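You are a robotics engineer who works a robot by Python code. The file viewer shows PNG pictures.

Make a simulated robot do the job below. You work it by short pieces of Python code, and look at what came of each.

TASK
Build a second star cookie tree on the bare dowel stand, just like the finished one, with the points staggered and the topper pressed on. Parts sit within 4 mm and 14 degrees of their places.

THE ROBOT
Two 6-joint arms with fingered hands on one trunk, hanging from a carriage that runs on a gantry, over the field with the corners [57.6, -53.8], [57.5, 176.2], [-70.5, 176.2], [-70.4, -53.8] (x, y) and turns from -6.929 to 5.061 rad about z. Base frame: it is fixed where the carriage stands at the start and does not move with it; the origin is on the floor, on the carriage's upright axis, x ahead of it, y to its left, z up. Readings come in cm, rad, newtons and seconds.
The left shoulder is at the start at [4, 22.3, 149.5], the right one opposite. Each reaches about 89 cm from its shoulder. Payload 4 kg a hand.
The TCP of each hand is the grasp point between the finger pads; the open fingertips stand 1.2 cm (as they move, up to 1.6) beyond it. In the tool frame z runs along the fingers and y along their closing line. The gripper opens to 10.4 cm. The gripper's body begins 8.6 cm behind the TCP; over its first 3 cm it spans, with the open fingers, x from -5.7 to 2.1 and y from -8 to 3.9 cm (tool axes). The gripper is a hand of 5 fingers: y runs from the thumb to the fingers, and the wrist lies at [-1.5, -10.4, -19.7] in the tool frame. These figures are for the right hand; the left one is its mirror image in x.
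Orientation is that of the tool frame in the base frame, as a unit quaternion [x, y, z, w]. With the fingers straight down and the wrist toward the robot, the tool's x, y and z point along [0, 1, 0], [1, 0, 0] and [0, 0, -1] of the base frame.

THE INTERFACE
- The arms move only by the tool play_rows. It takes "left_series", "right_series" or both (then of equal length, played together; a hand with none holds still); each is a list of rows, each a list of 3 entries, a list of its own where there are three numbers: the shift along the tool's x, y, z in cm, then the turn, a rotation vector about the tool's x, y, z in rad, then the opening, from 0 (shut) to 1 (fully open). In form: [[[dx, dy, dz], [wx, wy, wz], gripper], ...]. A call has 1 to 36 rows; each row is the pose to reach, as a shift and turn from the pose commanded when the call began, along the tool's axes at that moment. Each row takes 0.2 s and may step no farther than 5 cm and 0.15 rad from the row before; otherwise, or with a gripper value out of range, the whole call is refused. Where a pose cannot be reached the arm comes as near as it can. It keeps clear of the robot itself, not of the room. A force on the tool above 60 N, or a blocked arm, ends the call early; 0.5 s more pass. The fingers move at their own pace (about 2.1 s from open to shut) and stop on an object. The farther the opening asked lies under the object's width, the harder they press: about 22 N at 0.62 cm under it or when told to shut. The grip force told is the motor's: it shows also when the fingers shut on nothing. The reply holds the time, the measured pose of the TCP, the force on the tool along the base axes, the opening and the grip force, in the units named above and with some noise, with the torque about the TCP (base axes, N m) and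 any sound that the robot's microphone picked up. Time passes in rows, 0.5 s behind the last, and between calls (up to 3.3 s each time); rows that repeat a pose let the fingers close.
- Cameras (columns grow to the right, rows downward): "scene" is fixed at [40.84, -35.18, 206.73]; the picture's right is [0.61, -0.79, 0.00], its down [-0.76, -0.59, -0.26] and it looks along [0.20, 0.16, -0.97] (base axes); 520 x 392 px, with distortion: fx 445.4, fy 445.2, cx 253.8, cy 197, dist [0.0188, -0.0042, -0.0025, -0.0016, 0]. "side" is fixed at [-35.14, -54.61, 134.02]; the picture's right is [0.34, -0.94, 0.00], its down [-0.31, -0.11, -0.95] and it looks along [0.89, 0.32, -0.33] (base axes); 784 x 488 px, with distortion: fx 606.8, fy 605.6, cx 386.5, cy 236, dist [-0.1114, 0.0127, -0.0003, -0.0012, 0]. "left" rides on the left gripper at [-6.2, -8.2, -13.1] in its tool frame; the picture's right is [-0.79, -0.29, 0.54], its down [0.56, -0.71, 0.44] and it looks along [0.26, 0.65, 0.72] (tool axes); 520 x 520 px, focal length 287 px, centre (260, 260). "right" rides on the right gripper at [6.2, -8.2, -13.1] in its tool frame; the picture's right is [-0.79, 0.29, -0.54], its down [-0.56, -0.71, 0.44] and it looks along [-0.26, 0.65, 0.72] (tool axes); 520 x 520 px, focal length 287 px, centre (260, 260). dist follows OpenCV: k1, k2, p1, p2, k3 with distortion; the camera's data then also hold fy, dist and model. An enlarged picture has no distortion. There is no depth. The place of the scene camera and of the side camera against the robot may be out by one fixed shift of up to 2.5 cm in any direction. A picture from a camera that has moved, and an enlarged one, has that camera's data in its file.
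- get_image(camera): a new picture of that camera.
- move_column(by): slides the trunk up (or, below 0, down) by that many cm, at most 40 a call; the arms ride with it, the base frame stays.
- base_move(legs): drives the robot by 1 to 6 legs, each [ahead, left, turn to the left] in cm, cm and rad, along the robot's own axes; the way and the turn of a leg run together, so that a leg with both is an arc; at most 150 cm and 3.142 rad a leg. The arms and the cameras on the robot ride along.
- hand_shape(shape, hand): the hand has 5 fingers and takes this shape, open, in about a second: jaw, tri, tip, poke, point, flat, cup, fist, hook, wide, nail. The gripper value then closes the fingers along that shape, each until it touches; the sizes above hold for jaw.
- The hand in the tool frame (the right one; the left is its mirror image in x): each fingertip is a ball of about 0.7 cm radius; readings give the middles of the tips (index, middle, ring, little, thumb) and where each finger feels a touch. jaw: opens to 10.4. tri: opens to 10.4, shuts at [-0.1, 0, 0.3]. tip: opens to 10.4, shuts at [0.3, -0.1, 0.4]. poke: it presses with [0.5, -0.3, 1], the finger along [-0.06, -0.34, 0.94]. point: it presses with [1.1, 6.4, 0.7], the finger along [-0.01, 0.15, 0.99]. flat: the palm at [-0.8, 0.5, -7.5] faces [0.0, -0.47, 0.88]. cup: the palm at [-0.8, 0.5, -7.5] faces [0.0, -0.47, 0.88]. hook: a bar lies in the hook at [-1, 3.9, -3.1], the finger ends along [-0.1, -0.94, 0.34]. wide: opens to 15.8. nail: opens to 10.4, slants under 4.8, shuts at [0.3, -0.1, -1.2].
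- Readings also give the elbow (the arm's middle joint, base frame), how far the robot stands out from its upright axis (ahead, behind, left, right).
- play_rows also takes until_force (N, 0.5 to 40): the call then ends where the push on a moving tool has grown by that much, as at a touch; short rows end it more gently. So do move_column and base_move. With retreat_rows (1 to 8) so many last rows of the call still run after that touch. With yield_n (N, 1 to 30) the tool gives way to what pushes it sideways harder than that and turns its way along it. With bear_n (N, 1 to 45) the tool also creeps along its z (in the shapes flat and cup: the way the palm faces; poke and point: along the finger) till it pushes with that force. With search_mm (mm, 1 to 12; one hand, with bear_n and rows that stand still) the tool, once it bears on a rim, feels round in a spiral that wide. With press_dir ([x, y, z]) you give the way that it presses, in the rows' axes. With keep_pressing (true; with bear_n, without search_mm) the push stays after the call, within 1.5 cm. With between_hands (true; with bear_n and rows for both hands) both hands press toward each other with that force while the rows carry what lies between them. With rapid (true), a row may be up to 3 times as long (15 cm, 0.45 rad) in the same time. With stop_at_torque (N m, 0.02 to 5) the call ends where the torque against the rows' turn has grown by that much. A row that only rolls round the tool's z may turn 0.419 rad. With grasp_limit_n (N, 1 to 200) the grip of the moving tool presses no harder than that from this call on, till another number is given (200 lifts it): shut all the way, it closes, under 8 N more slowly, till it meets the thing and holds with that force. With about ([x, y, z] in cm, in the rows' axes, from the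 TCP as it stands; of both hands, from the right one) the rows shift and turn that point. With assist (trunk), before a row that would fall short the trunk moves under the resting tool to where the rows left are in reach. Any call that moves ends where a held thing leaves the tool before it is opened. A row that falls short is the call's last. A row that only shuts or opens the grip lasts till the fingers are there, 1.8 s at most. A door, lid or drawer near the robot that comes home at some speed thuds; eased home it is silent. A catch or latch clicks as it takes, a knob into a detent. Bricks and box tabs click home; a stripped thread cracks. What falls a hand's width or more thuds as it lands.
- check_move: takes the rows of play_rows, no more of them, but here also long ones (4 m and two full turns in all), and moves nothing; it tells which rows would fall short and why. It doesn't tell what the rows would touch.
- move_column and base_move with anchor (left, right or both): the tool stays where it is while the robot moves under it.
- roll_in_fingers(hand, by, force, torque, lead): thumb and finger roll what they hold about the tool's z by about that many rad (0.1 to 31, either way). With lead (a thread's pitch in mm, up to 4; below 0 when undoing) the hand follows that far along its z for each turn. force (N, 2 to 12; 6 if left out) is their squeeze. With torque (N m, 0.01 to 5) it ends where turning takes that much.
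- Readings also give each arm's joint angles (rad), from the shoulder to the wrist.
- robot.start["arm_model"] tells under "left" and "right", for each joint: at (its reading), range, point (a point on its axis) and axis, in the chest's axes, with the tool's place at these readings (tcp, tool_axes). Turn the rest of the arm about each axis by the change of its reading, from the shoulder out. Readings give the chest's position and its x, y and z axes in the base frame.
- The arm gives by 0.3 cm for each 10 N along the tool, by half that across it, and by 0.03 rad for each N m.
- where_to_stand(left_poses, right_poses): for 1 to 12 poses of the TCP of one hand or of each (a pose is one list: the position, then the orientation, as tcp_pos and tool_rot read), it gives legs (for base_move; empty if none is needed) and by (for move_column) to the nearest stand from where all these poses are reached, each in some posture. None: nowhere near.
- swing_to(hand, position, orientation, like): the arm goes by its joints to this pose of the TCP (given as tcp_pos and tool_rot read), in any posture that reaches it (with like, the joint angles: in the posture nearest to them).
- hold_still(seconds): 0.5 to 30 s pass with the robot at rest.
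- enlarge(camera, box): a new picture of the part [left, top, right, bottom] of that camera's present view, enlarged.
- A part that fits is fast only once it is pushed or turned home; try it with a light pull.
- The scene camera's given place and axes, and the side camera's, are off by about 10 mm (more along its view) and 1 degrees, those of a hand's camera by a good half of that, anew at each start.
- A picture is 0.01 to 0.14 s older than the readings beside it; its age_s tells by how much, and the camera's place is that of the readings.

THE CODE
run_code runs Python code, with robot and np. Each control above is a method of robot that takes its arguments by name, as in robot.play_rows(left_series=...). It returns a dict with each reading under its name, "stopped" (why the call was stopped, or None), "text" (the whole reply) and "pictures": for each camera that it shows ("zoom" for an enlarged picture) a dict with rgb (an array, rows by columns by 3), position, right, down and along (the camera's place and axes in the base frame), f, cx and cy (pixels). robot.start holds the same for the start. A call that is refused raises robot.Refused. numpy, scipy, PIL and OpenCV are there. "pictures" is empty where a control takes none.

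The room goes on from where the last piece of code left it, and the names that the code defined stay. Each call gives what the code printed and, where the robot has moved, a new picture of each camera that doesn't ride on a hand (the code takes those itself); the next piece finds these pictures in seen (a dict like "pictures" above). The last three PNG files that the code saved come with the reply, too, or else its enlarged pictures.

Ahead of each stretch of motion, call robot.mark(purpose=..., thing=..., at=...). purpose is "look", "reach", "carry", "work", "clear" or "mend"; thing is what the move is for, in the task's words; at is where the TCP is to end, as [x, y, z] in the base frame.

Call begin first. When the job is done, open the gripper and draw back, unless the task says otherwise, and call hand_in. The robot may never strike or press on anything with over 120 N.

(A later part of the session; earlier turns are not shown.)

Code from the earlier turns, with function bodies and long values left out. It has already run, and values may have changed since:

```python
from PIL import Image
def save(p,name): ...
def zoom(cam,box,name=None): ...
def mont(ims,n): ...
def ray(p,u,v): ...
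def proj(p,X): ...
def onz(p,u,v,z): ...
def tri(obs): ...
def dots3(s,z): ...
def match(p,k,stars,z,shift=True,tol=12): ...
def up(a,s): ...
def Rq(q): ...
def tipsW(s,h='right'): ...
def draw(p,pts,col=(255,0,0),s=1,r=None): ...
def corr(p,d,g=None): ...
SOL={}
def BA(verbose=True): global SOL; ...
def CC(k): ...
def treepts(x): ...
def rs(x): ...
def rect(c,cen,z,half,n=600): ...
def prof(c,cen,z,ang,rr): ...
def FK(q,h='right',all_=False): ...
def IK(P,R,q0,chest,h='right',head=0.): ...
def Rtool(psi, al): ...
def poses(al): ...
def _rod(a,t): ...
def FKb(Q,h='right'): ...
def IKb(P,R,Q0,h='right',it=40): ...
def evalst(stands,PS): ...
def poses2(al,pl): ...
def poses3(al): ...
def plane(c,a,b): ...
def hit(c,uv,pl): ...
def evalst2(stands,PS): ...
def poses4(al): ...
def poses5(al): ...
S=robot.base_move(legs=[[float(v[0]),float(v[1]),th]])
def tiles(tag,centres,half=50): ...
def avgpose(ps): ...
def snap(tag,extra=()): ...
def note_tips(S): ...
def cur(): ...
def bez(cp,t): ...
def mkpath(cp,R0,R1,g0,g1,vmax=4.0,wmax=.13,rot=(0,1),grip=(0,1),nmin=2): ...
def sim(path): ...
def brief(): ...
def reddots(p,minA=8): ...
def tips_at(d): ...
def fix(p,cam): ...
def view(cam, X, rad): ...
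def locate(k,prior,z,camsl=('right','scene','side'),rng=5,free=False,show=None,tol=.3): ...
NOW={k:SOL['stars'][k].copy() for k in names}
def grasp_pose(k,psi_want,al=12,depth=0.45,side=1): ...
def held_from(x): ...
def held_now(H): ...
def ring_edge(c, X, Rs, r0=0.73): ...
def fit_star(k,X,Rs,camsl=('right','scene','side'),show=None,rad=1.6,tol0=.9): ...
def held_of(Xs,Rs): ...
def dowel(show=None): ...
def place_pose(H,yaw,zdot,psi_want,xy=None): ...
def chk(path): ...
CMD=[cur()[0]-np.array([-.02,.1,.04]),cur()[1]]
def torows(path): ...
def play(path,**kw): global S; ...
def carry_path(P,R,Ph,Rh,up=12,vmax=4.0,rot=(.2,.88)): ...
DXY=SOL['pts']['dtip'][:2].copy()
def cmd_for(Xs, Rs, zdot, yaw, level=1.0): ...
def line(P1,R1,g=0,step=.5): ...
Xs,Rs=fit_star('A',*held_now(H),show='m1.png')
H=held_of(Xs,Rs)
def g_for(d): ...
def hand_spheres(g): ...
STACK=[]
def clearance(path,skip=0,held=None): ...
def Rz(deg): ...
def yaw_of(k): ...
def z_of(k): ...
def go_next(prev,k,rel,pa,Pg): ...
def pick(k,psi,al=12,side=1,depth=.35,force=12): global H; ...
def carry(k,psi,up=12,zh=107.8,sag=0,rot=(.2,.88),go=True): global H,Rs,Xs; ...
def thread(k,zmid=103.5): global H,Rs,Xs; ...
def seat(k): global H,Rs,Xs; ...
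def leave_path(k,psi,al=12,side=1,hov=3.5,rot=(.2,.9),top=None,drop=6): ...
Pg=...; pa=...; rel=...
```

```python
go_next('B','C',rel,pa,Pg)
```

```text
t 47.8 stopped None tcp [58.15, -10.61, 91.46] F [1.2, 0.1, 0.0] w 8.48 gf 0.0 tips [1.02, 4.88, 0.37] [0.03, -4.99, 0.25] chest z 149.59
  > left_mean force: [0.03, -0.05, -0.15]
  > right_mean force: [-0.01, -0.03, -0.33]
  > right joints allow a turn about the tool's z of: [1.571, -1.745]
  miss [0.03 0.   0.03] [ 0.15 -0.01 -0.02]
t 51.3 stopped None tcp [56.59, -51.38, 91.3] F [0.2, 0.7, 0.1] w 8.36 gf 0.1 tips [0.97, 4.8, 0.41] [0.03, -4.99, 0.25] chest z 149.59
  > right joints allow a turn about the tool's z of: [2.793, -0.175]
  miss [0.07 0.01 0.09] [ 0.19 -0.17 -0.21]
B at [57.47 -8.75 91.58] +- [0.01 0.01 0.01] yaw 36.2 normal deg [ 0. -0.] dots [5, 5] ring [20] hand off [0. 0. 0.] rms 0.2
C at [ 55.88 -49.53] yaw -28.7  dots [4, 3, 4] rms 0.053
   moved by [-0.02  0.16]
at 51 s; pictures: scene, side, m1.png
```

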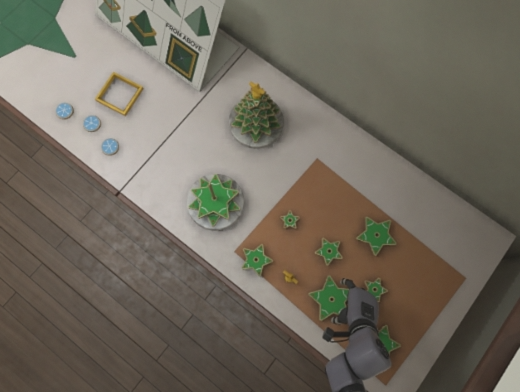

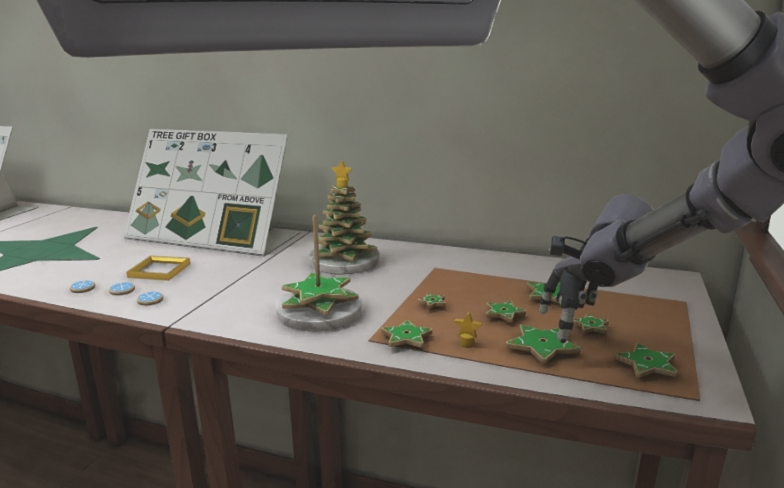

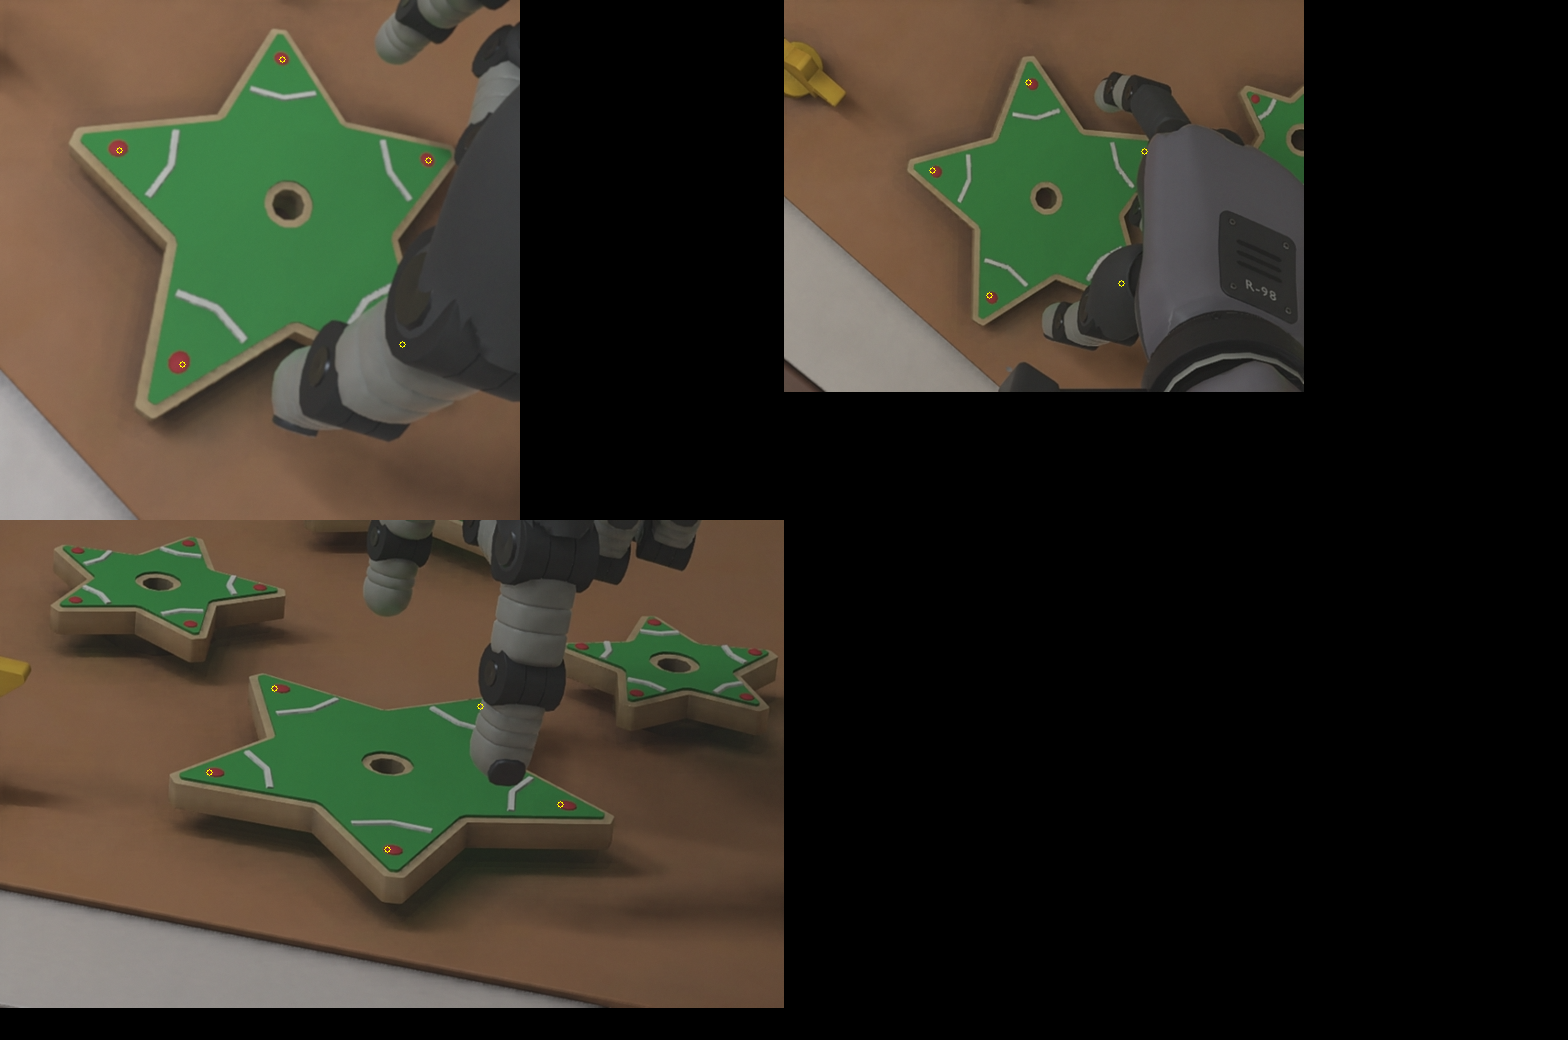

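```python
pick('C',25,depth=.45)
pa=carry('C',50,up=16,sag=4,zh=108,go=False); print(np.round([p[0] for p in pa],1)[::2])
Image.fromarray(view('right',np.r_[NOW['C'][:2],88],7)['rgb']).save('m1.png')
```

```text
t 53.1 stopped None tcp [56.6, -51.09, 87.75] F [0.1, -0.1, -0.3] w 8.36 gf 0.1 tips [0.97, 4.8, 0.41] [0.03, -4.99, 0.25] chest z 149.59
  > right joints allow a turn about the tool's z of: [2.967, 0.0]
  miss [0.08 0.13 0.04] [ 0.28 -0.12  0.  ]
C at [ 55.93 -49.72] yaw -29.0  dots [3, 3, 4] rms 0.019
t 54.2 stopped None tcp [56.58, -51.13, 87.76] F [-0.2, 0.2, 1.1] w 6.57 gf 12.2 tips [0.9, 3.77, 0.41] [-0.03, -4.22, 0.28] chest z 149.59
  > left_mean force: [-0.04, 0.03, 0.06]
  > right_mean force: [-0.11, -0.03, -0.03]
  > right_touch: [[0.98, 3.16, 0.38], -, -, -, [0.27, -3.61, 0.24]]
  > right joints allow a turn about the tool's z of: [2.967, 0.0]
  miss [0.04 0.06 0.04] [ 0.03 -0.11  0.01]
  tips z [87.48 87.56] chord wanted 8.00 is 8.04
C at [ 55.64 -49.5   87.99] +- [0.01 0.01 0.01] yaw 41.7 normal deg [0. 0.] dots [3, 3, 4] ring [24, 24] hand off [-0.07  0.02  0.11] rms 0.2
rows 19 err 0.00 margin 0.35 sv 3.2 elbow y -75.0 max dq 0.22
clearance {'dowel': 1.2, 'model': 15.8, 'sill': 18.8, 'topper': 2.1, 'stack': 14.6}
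every row is in reach
[[ 56.6 -51.   88.8]
 [ 56.6 -49.9  92.4]
 [ 56.8 -47.   97.4]
 [ 57.1 -42.1 102.3]
 [ 57.5 -35.6 106.4]
 [ 57.9 -28.4 109.4]
 [ 58.4 -21.2 111.2]
 [ 58.8 -14.8 111.7]
 [ 59.  -10.3 110.2]
 [ 59.1  -9.7 107.6]]
at 54 s; pictures: scene, side, m1.png
```

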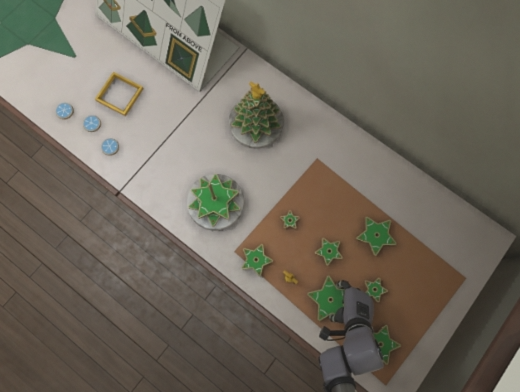

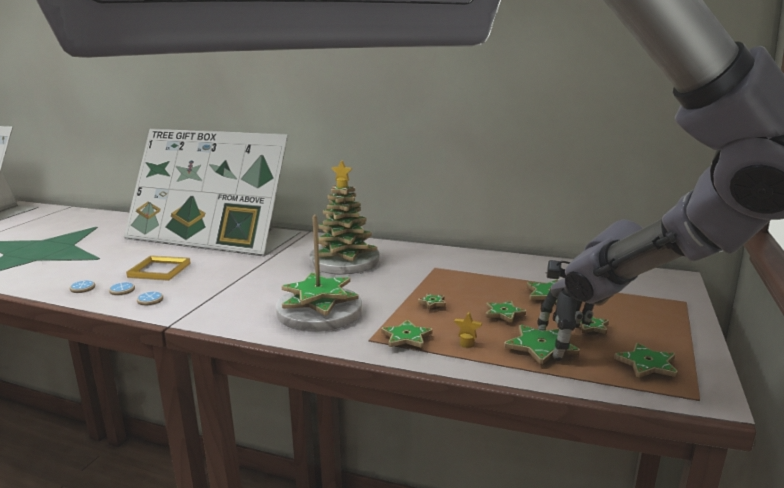

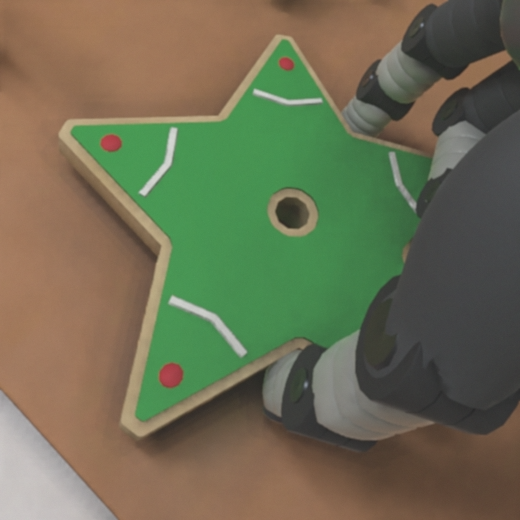

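```python
def place(k,psi,**kw):
    carry(k,psi,**kw)
    if np.linalg.norm(Xs[:2]-DXY)<.35 and np.linalg.norm(Rs[:2,2])<.1 and not S['stopped']:
        if thread(k,zmid=max(103.5,z_of(k)+.6)): seat(k)
place('C',50,up=16,sag=4,zh=108)
```

```text
rows 19 err 0.00 margin 0.35 sv 3.2 elbow y -75.0 max dq 0.22
clearance {'dowel': 1.2, 'model': 15.8, 'sill': 18.8, 'topper': 2.1, 'stack': 14.6}
every row is in reach
t 58.5 stopped None tcp [58.88, -9.71, 107.59] F [0.2, 0.6, -0.8] w 6.37 gf 12.3 tips [0.9, 3.62, 0.34] [0.16, -4.0, 0.24] chest z 149.59
  > right_touch: [[0.89, 3.28, 0.39], -, -, -, [0.15, -3.5, 0.31]]
  > right joints allow a turn about the tool's z of: [2.443, -1.571]
  miss [-0.18 -0.03 -0.05] [-0.04  0.08  0.01]
C at [ 57.31  -8.64 107.82] +- [0.01 0.01 0.01] yaw -0.3 normal deg [ 0.2 -0.5] dots [3, 2, 4] ring [24, 24] hand off [-0.1   0.01 -0.03] rms 0.2
dowel edges in side view [[-0.36, 0.39], [-0.37, 0.39], [-1.2, 0.39], [-0.36, 0.38], [-0.38, 0.37]]
off axis [-0.14  0.13] [ 1.87246917 -0.25783617  0.30429131]
t 61.1 stopped None tcp [59.07, -9.71, 103.16] F [0.3, 0.5, 1.1] w 6.37 gf 12.0 tips [0.9, 3.62, 0.34] [0.0, -3.95, 0.32] chest z 149.59
  > right_touch: [[0.82, 3.2, 0.4], -, -, -, [0.09, -3.48, 0.23]]
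  > right joints allow a turn about the tool's z of: [2.269, -1.396]
  miss [ 0.05  0.12 -0.13] [0.26 0.1  0.1 ]
C at [ 57.46  -8.83 103.44] +- [0.01 0.01 0.01] yaw 0.9 normal deg [ 0.3 -0.7] dots [3, 2, 4] ring [20, 23] hand off [ 0.02 -0.05  0.01] rms 0.5
off axis [ 0.01 -0.06] slip [-0.07 -0.15 -0.08]
t 65.7 stopped None tcp [59.06, -9.76, 93.08] F [-0.5, 0.4, -1.0] w 6.37 gf 11.8 tips [0.9, 3.62, 0.34] [0.0, -3.95, 0.32] chest z 149.59
  > right_touch: [[0.87, 3.17, 0.45], -, -, -, [0.16, -3.48, 0.3]]
  > right joints allow a turn about the tool's z of: [1.745, -0.873]
  miss [ 0.04 -0.    0.02] [-0.15  0.24  0.1 ]
C at [57.49 -8.82 93.28] +- [0.01 0.01 0.01] yaw 0.6 normal deg [0.2 0.2] dots [3, 2, 5] ring [20, 14] hand off [-0.09 -0.07 -0.03] rms 0.6
off axis [ 0.05 -0.05] above seat -0.01
dowel edges in side view [[-0.36, 0.41], [-0.36, 0.41], [-0.37, 0.39], [-0.36, 0.38], [-0.32, 0.37]]
at 66 s; pictures: scene, side, m1.png, m2.png
```

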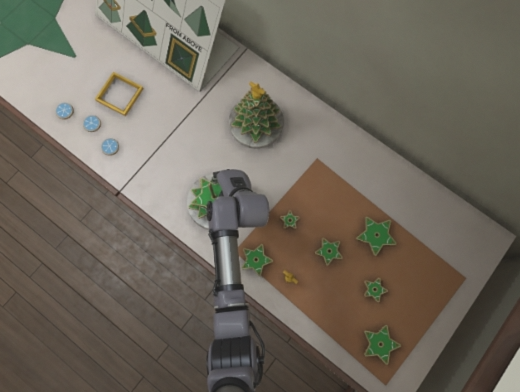

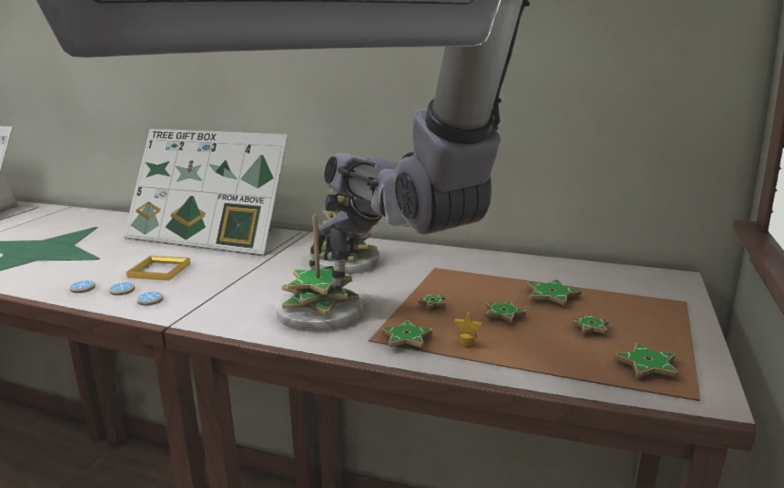

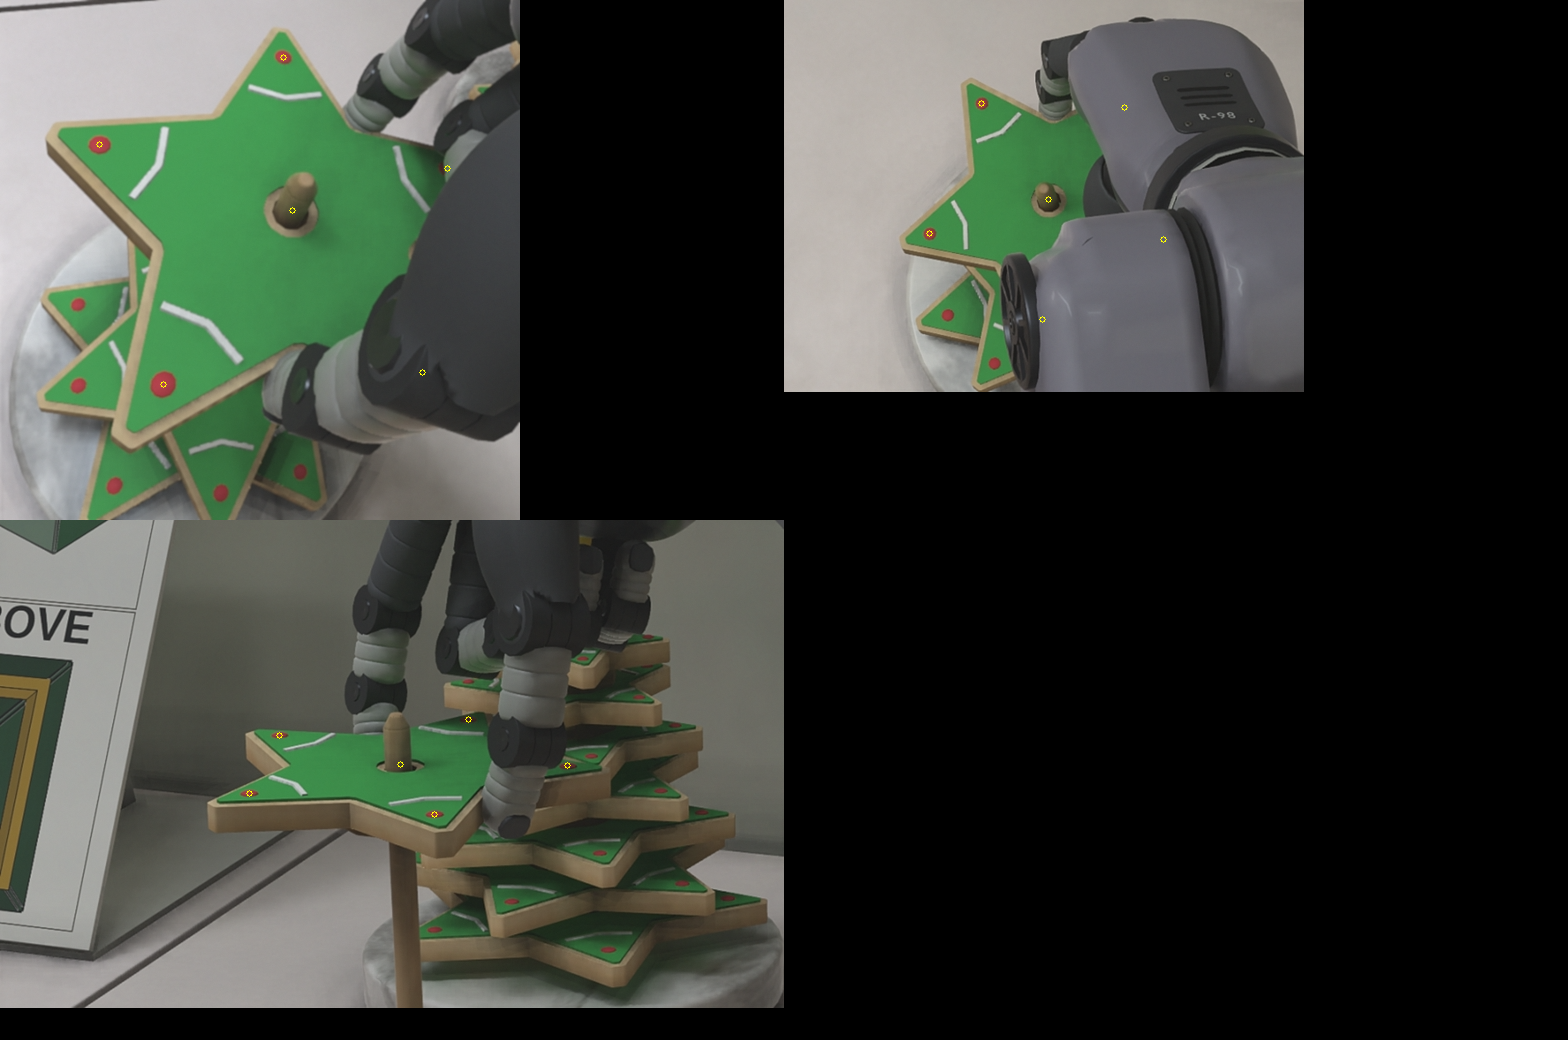

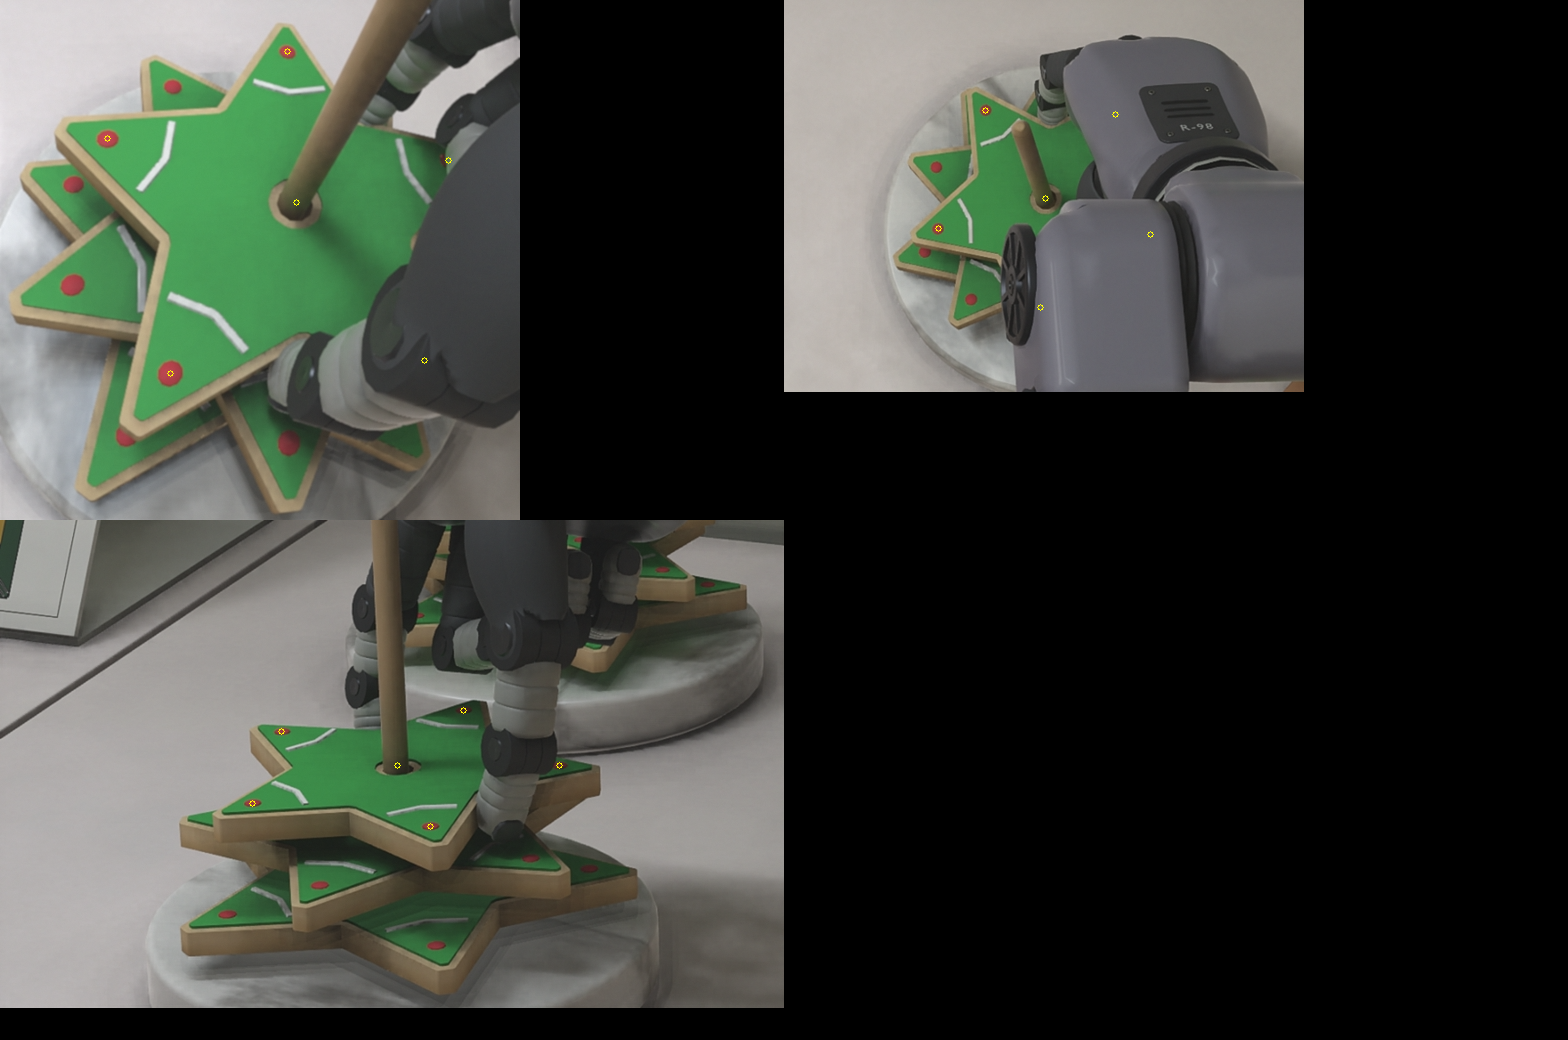

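```python
STACK.append('C')
rel,pa,Pg=leave_path('D',-24,top=98); sim(pa+[(Pg,pa[-1][1],0)]); clearance(pa+[(Pg,pa[-1][1],pa[-1][2])],skip=2); t=chk(pa); print(t)
assert t.startswith('every')
go_next('C','D',rel,pa,Pg)
```

```text
rows 22 err 0.00 margin 0.49 sv 6.8 elbow y -58.4 max dq 0.23
clearance {'dowel': 3.9, 'model': 12.3, 'sill': 23.9, 'topper': 10.0, 'stack': 1.4}
every row is in reach
t 67.2 stopped None tcp [59.06, -9.78, 93.11] F [-0.4, 0.8, -0.2] w 8.03 gf 0.0 tips [0.93, 4.47, 0.46] [0.02, -4.79, 0.31] chest z 149.59
  > left_mean force: [-0.06, 0.09, -0.09]
  > right_mean force: [-0.26, -0.06, -0.09]
  > right joints allow a turn about the tool's z of: [1.745, -0.873]
  miss [ 0.03 -0.02  0.04] [-0.11  0.16  0.07]
t 71.8 stopped None tcp [76.82, -50.87, 91.31] F [0.0, -0.3, -0.2] w 7.92 gf 0.1 tips [0.93, 4.47, 0.46] [0.0, -4.65, 0.34] chest z 149.59
  > right joints allow a turn about the tool's z of: [0.873, -0.698]
  miss [0.07 0.03 0.13] [-0.17 -0.09 -0.06]
C at [57.48 -8.82 93.27] +- [0.01 0.01 0.01] yaw 0.5 normal deg [0. 0.] dots [5, 5] ring [20] hand off [0. 0. 0.] rms 0.4
D at [ 77.36 -49.24] yaw -6.0  dots [4, 3, 5] rms 0.033
   moved by [-0.04  0.08]
at 72 s; pictures: scene, side, m1.png
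```

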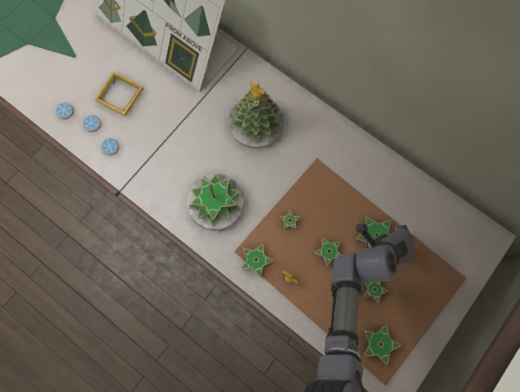

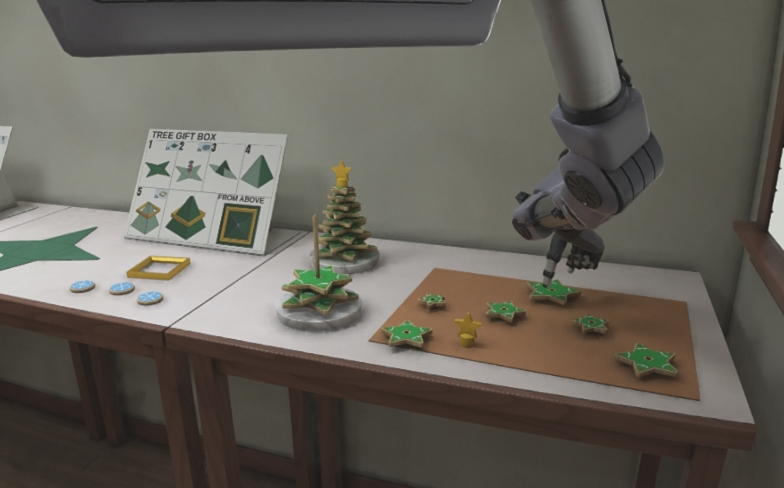

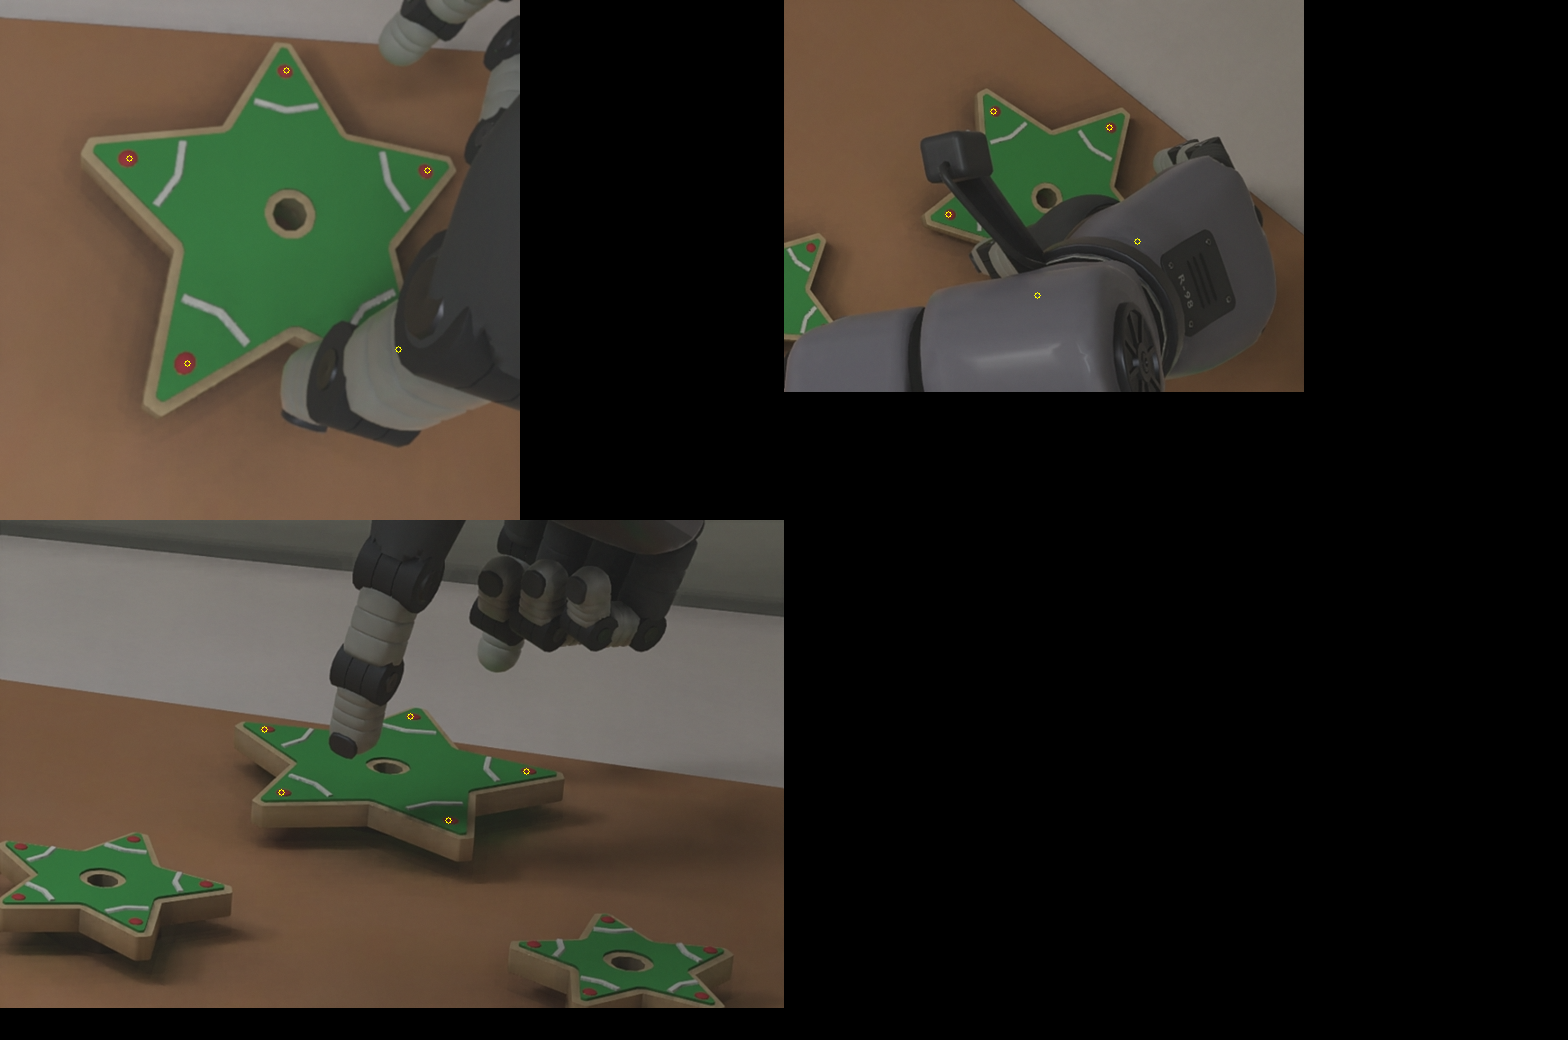

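```python
SEAT={'A':np.array([57.37,-8.77,89.87]),'B':np.array([57.47,-8.75,91.58]),'C':np.array([57.48,-8.82,93.27])}
def stand_ok():
    c=view('side',np.r_[DXY,92],9); d=reddots(c)[:,:2]+.5; e=[]
    for k in STACK[:3]:
        for X in dots3([*SEAT[k][:2],np.radians(yaw_of(k)),SOL['stars'][k][3]],SEAT[k][2]):
            D=np.linalg.norm(d-proj(c,X),axis=1).min()*((X-c['position'])@c['along'])/c['f']; e.append(D)
    e=np.sort(e); print('stand check',np.round(e[:7],2)); return e[3]<.06
def place(k,psi,**kw):
    carry(k,psi,**kw)
    if stand_ok() and np.linalg.norm(Xs[:2]-DXY)<.35 and np.linalg.norm(Rs[:2,2])<.1 and not S['stopped']:
        if thread(k,zmid=max(103.5,z_of(k)+.6)): seat(k)
pick('D',-24,depth=.45)
place('D',14,up=14,sag=3.5,zh=108)
```

```text
t 73.7 stopped None tcp [76.79, -50.87, 87.67] F [-0.5, 0.3, -0.4] w 7.92 gf 0.2 tips [0.93, 4.47, 0.46] [0.0, -4.65, 0.34] chest z 149.59
  > right joints allow a turn about the tool's z of: [0.698, -0.524]
  miss [ 0.08 -0.05 -0.01] [-0.17 -0.09 -0.09]
D at [ 77.42 -49.23] yaw -5.8  dots [3, 2, 3] rms 0.036
t 75.6 stopped None tcp [76.78, -50.87, 87.68] F [0.8, 0.1, 0.2] w 5.63 gf 12.1 tips [0.8, 3.3, 0.41] [-0.16, -3.77, 0.24] chest z 149.59
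  > left_mean force: [-0.3, 0.1, 0.1]
  > right_mean force: [0.05, 0.09, -0.15]
  > right_touch: [[0.82, 2.88, 0.44], -, -, -, [0.0, -3.18, 0.3]]
  > right joints allow a turn about the tool's z of: [0.698, -0.524]
  miss [ 0.05 -0.04 -0.  ] [-0.27 -0.02 -0.07]
  tips z [87.41 87.45] chord wanted 7.42 is 7.14
D at [ 77.25 -49.27  88.  ] +- [0.01 0.01 0.02] yaw -5.8 normal deg [-0.2  0.2] dots [4, 2, 3] ring [24, 17] hand off [-0.03 -0.11  0.1 ] rms 0.3
rows 20 err 0.00 margin 0.29 sv 7.7 elbow y -59.7 max dq 0.13
clearance {'dowel': 1.2, 'model': 16.2, 'sill': 24.5, 'topper': 14.6, 'stack': 12.9}
every row is in reach
t 80.1 stopped None tcp [58.04, -10.21, 107.51] F [0.2, 0.4, -0.6] w 5.52 gf 12.1 tips [0.8, 3.3, 0.41] [-0.16, -3.77, 0.24] chest z 149.59
  > right_touch: [[0.78, 2.88, 0.35], -, -, -, [-0.08, -3.2, 0.4]]
  > right joints allow a turn about the tool's z of: [1.571, -2.967]
  miss [-0.12  0.04 -0.07] [-0.19  0.03 -0.01]
D at [ 57.39  -8.71 107.8 ] +- [0.01 0.01 0.02] yaw 36.1 normal deg [-0.3  0.2] dots [4, 3, 2] ring [24, 12] hand off [-0.02 -0.05  0.01] rms 0.4
dowel edges in side view [[-0.37, 0.39], [-0.37, 0.38], [-1.2, 0.38], [-0.36, 0.37], [-0.35, 0.37]]
off axis [-0.05  0.06] [ 1.61113312 -0.3682896   0.13683391]
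stand check [0.01 0.01 0.01 0.01 0.02 0.02 0.02]
t 82.8 stopped None tcp [58.28, -10.33, 103.17] F [0.8, -0.6, 0.0] w 5.53 gf 12.8 tips [0.84, 3.17, 0.42] [0.03, -3.81, 0.26] chest z 149.59
  > right_touch: [[0.77, 2.84, 0.34], -, -, -, [0.06, -3.25, 0.31]]
  > right joints allow a turn about the tool's z of: [2.269, -2.793]
  miss [ 0.19 -0.07 -0.03] [ 0.19 -0.06 -0.11]
D at [ 57.42  -8.73 103.58] +- [0.01 0.01 0.01] yaw 34.9 normal deg [ 0.  -0.4] dots [4, 3, 4] ring [23, 12] hand off [ 0.01 -0.06  0.02] rms 0.9
off axis [-0.02  0.03] slip [ 0.16 -0.19 -0.06]
t 86.8 stopped None tcp [58.15, -10.28, 94.65] F [-0.5, 0.2, 0.1] w 5.48 gf 12.2 tips [0.82, 3.3, 0.46] [0.03, -3.72, 0.29] chest z 149.59
  > right_touch: [[0.83, 2.94, 0.48], -, -, -, [0.02, -3.2, 0.34]]
  > right joints allow a turn about the tool's z of: [1.571, -2.094]
  miss [-0.03  0.02  0.09] [-0.   -0.2   0.13]
D at [57.41 -8.76 94.97] +- [0.01 0.01 0.01] yaw 36.6 normal deg [0. 0.] dots [4, 3, 5] ring [19, 9] hand off [-0.12 -0.05 -0.11] rms 0.4
off axis [-0.03  0.01] above seat -0.02
dowel edges in side view [None, None, [-0.63, 0.38], [-0.33, 0.36], [0.15, 0.19]]
at 87 s; pictures: scene, side, m1.png, m2.png
```

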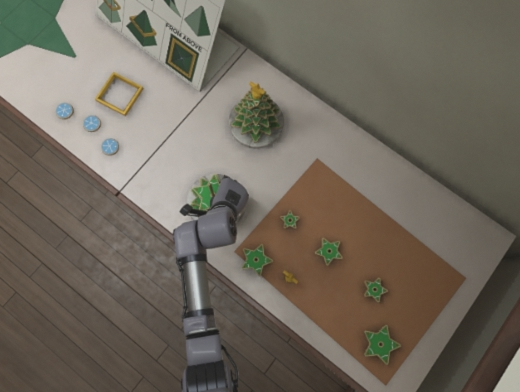

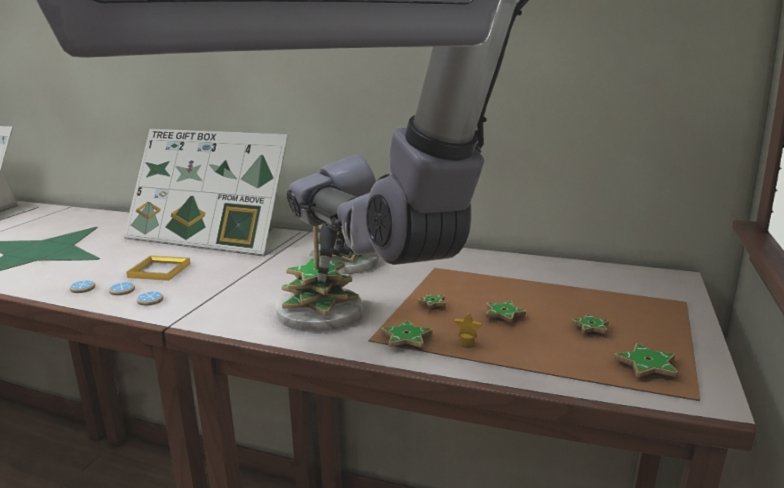

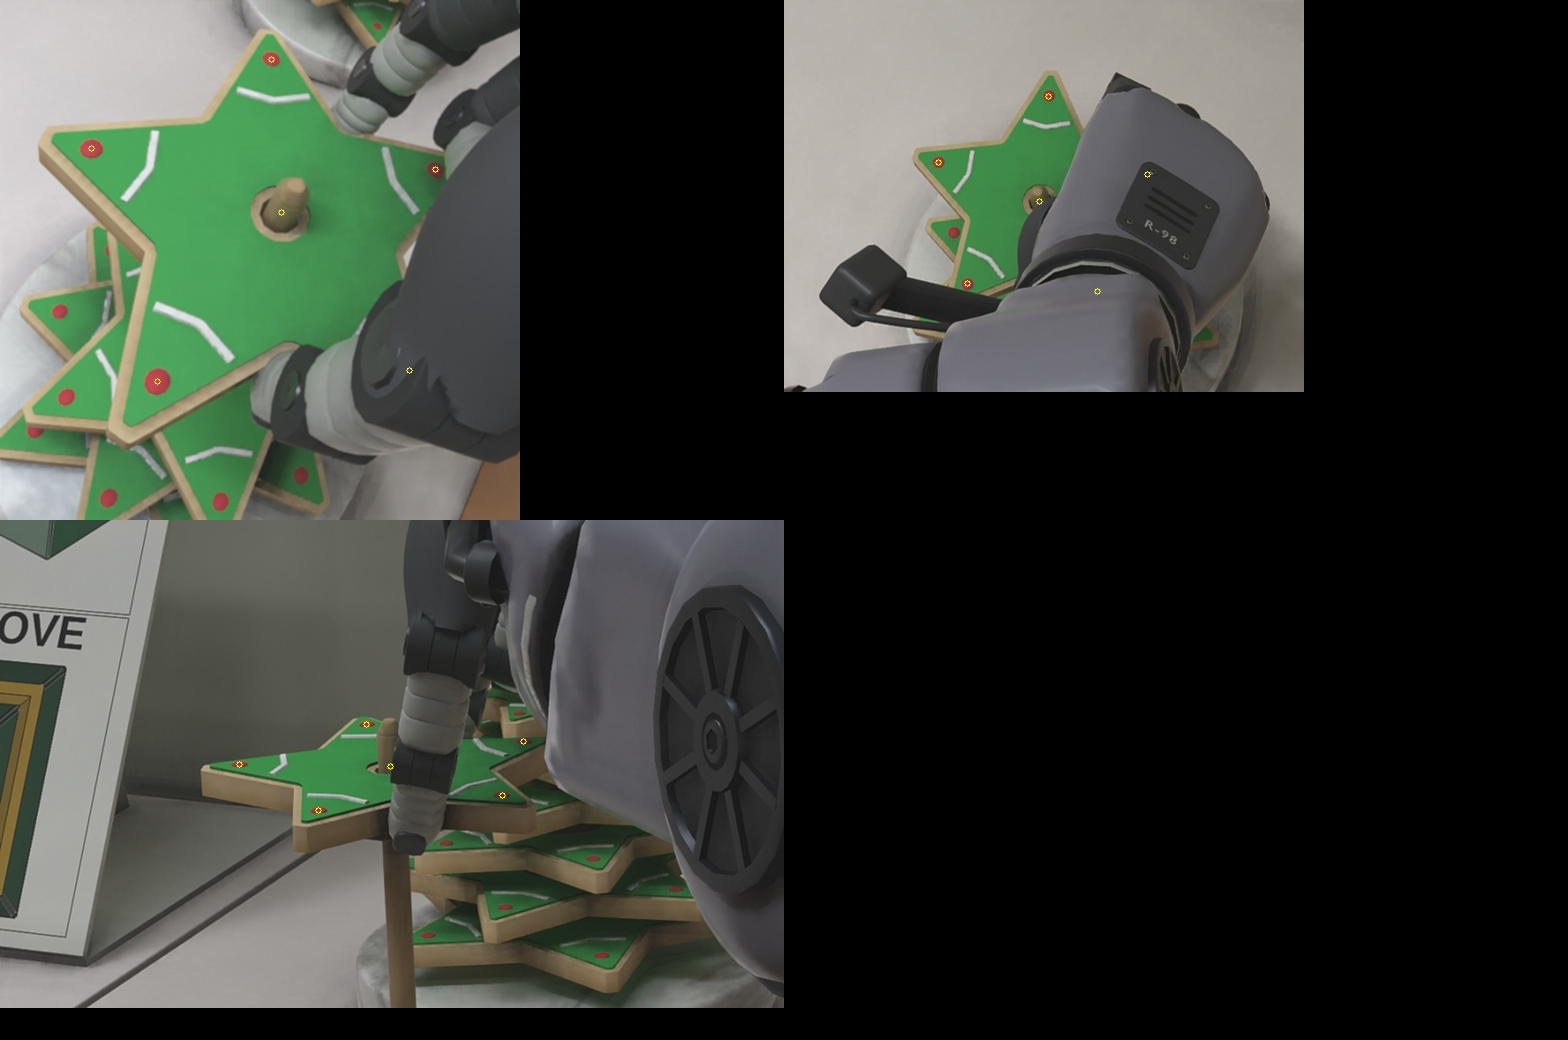

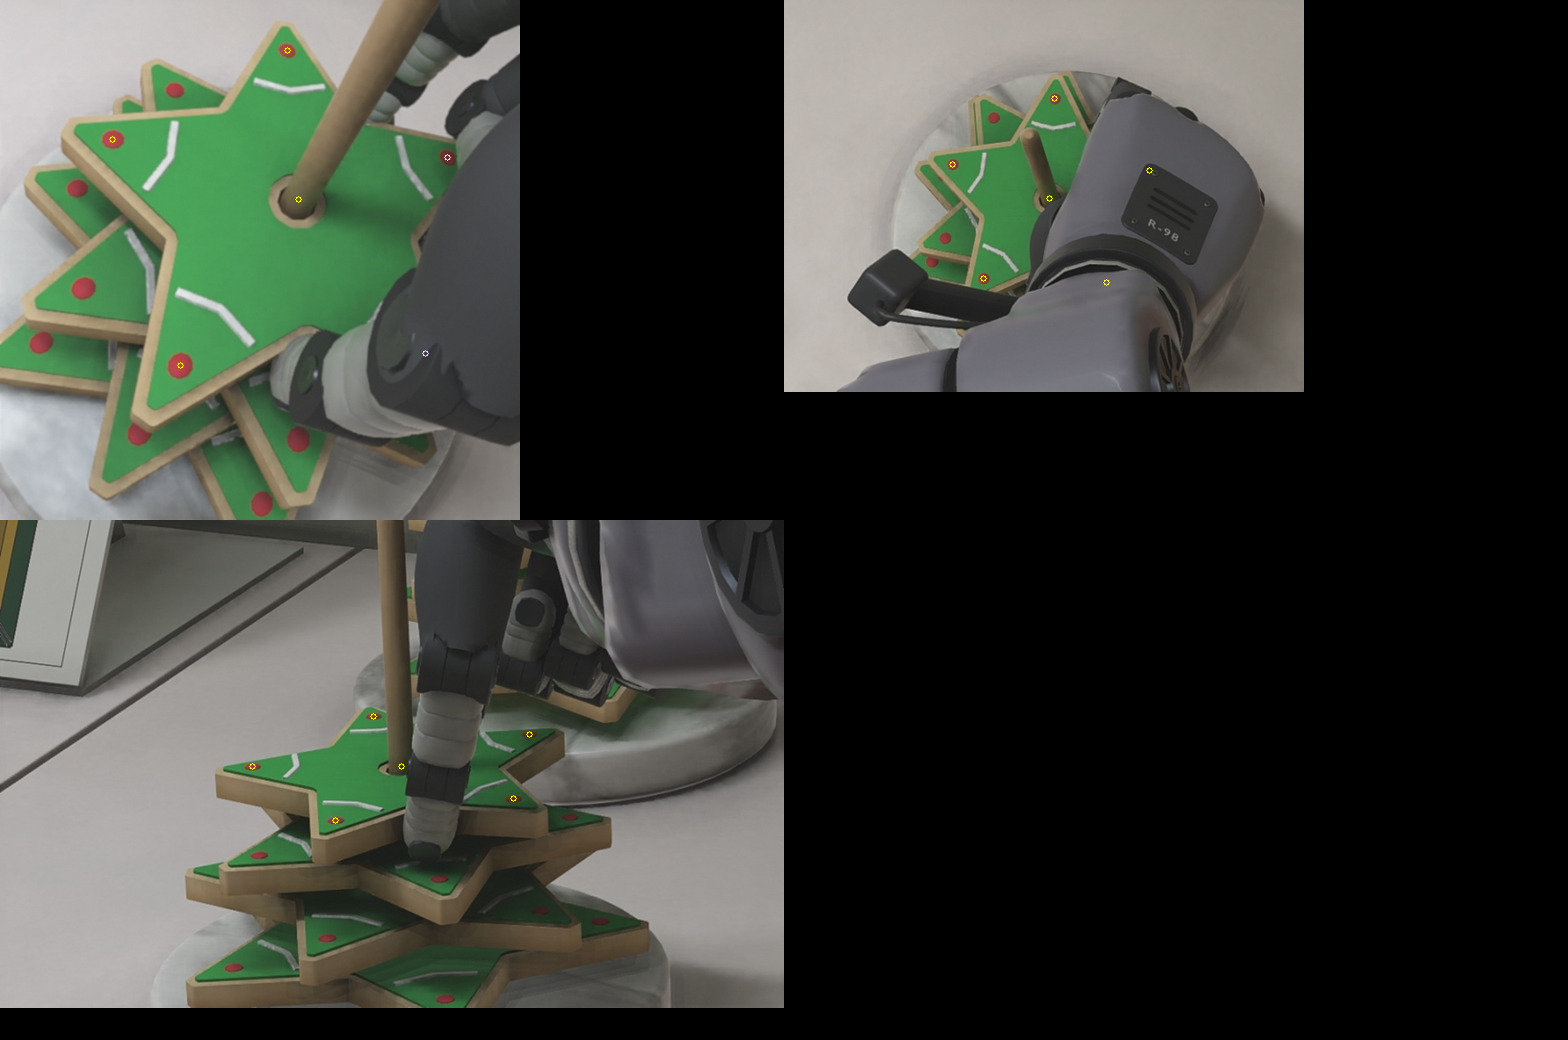

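```python
STACK.append('D')
for rot in ((.15,.9),(.1,.8)):
    rel,pa,Pg=leave_path('E',-73,top=101,drop=4,rot=rot); sim(pa+[(Pg,pa[-1][1],0)]); clearance(pa+[(Pg,pa[-1][1],pa[-1][2])],skip=2); print(chk(pa))
# the way back, from the grasp pose
Rg=pa[-1][1]; Hf=(Rg.T@(np.r_[NOW['E'][:2],SOL['z']]-Pg),Rg.T@Rz(np.degrees(NOW['E'][2])))
Ph,Rh=place_pose(Hf,.16,108,50,DXY)
for up_,rot in ((8,(.2,.92)),(6,(.12,.92)),(12,(.2,.92))):
    pb=carry_path(Pg,Rg,Ph,Rh,up=up_,rot=rot); sim(pa+[(Pg,Rg,0)]+pb); clearance(pb,skip=1,held=(Hf,'E',.5))
```

```text
rows 24 err 0.00 margin 0.33 sv 9.2 elbow y -73.0 max dq 0.15
clearance {'dowel': 4.0, 'model': 14.4, 'sill': 11.2, 'topper': 4.7, 'stack': 1.4}
every row is in reach
rows 26 err 0.00 margin 0.33 sv 9.2 elbow y -73.0 max dq 0.15
clearance {'dowel': 3.7, 'model': 14.2, 'sill': 11.2, 'topper': 4.7, 'stack': 1.2}
every row is in reach
rows 59 err 0.00 margin 0.33 sv 8.8 elbow y -73.0 max dq 0.15
clearance {'dowel': 1.2, 'model': 16.5, 'sill': 11.8, 'topper': 8.5, 'stack': 11.2}
rows 56 err 0.00 margin 0.33 sv 8.7 elbow y -73.0 max dq 0.16
clearance {'dowel': 1.2, 'model': 16.5, 'sill': 12.1, 'topper': 7.9, 'stack': 11.2}
rows 59 err 0.00 margin 0.33 sv 7.7 elbow y -73.0 max dq 0.15
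clearance {'dowel': 1.2, 'model': 16.5, 'sill': 11.6, 'topper': 10.0, 'stack': 11.2}
at 87 s; pictures: scene, side
```

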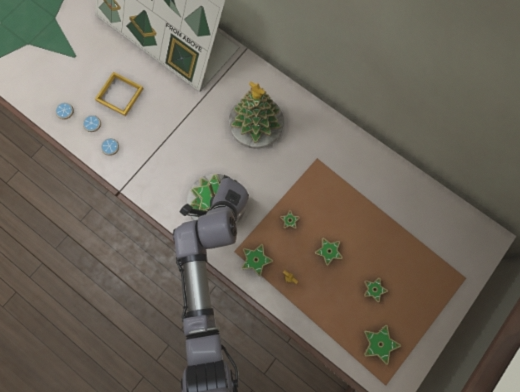

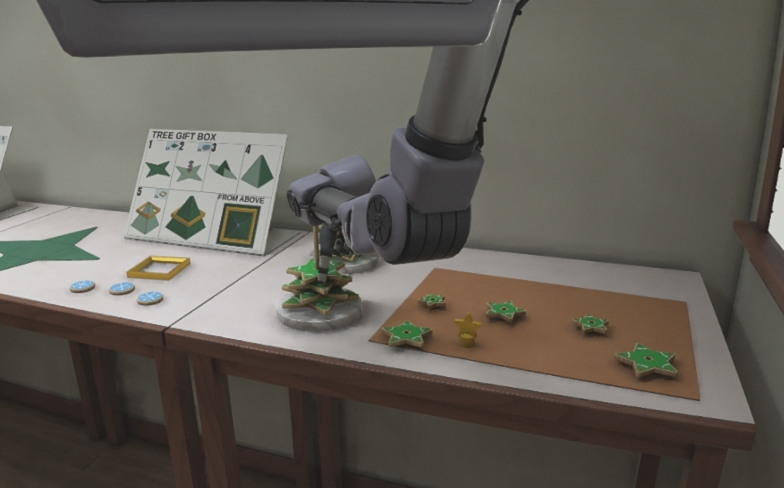

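```python
rel,pa,Pg=leave_path('E',-73,top=101,drop=4,rot=(.13,.93))
go_next('D','E',rel,pa,Pg); print(S['right_elbow'])
```

```text
t 88.3 stopped None tcp [58.17, -10.28, 94.67] F [-0.4, -0.5, 0.3] w 7.3 gf 0.1 tips [0.95, 4.21, 0.4] [-0.03, -4.45, 0.28] chest z 149.59
  > left_mean force: [0.01, -0.17, -0.08]
  > right_mean force: [-0.03, 0.16, -0.31]
  > right joints allow a turn about the tool's z of: [1.571, -2.094]
  miss [-0.    0.02  0.09] [-0.   -0.14  0.09]
t 93.2 stopped None tcp [53.35, -66.81, 91.24] F [-0.1, -0.3, 0.6] w 7.27 gf 0.0 tips [0.95, 4.21, 0.4] [0.02, -4.41, 0.36] chest z 149.59
  > right joints allow a turn about the tool's z of: [0.524, -1.571]
  miss [ 0.22 -0.1   0.07] [-0.17 -0.08 -0.05]
D at [57.43 -8.76 94.97] +- [0.01 0.01 0.01] yaw 36.5 normal deg [0. 0.] dots [5, 5] ring [21] hand off [0. 0. 0.] rms 0.6
E at [ 54.52 -66.02] yaw 17.0  dots [4, 2, 5] rms 0.033
   moved by [-0.03  0.1 ]
[24.44, -72.63, 127.54]
at 93 s; pictures: scene, side, m1.png
```

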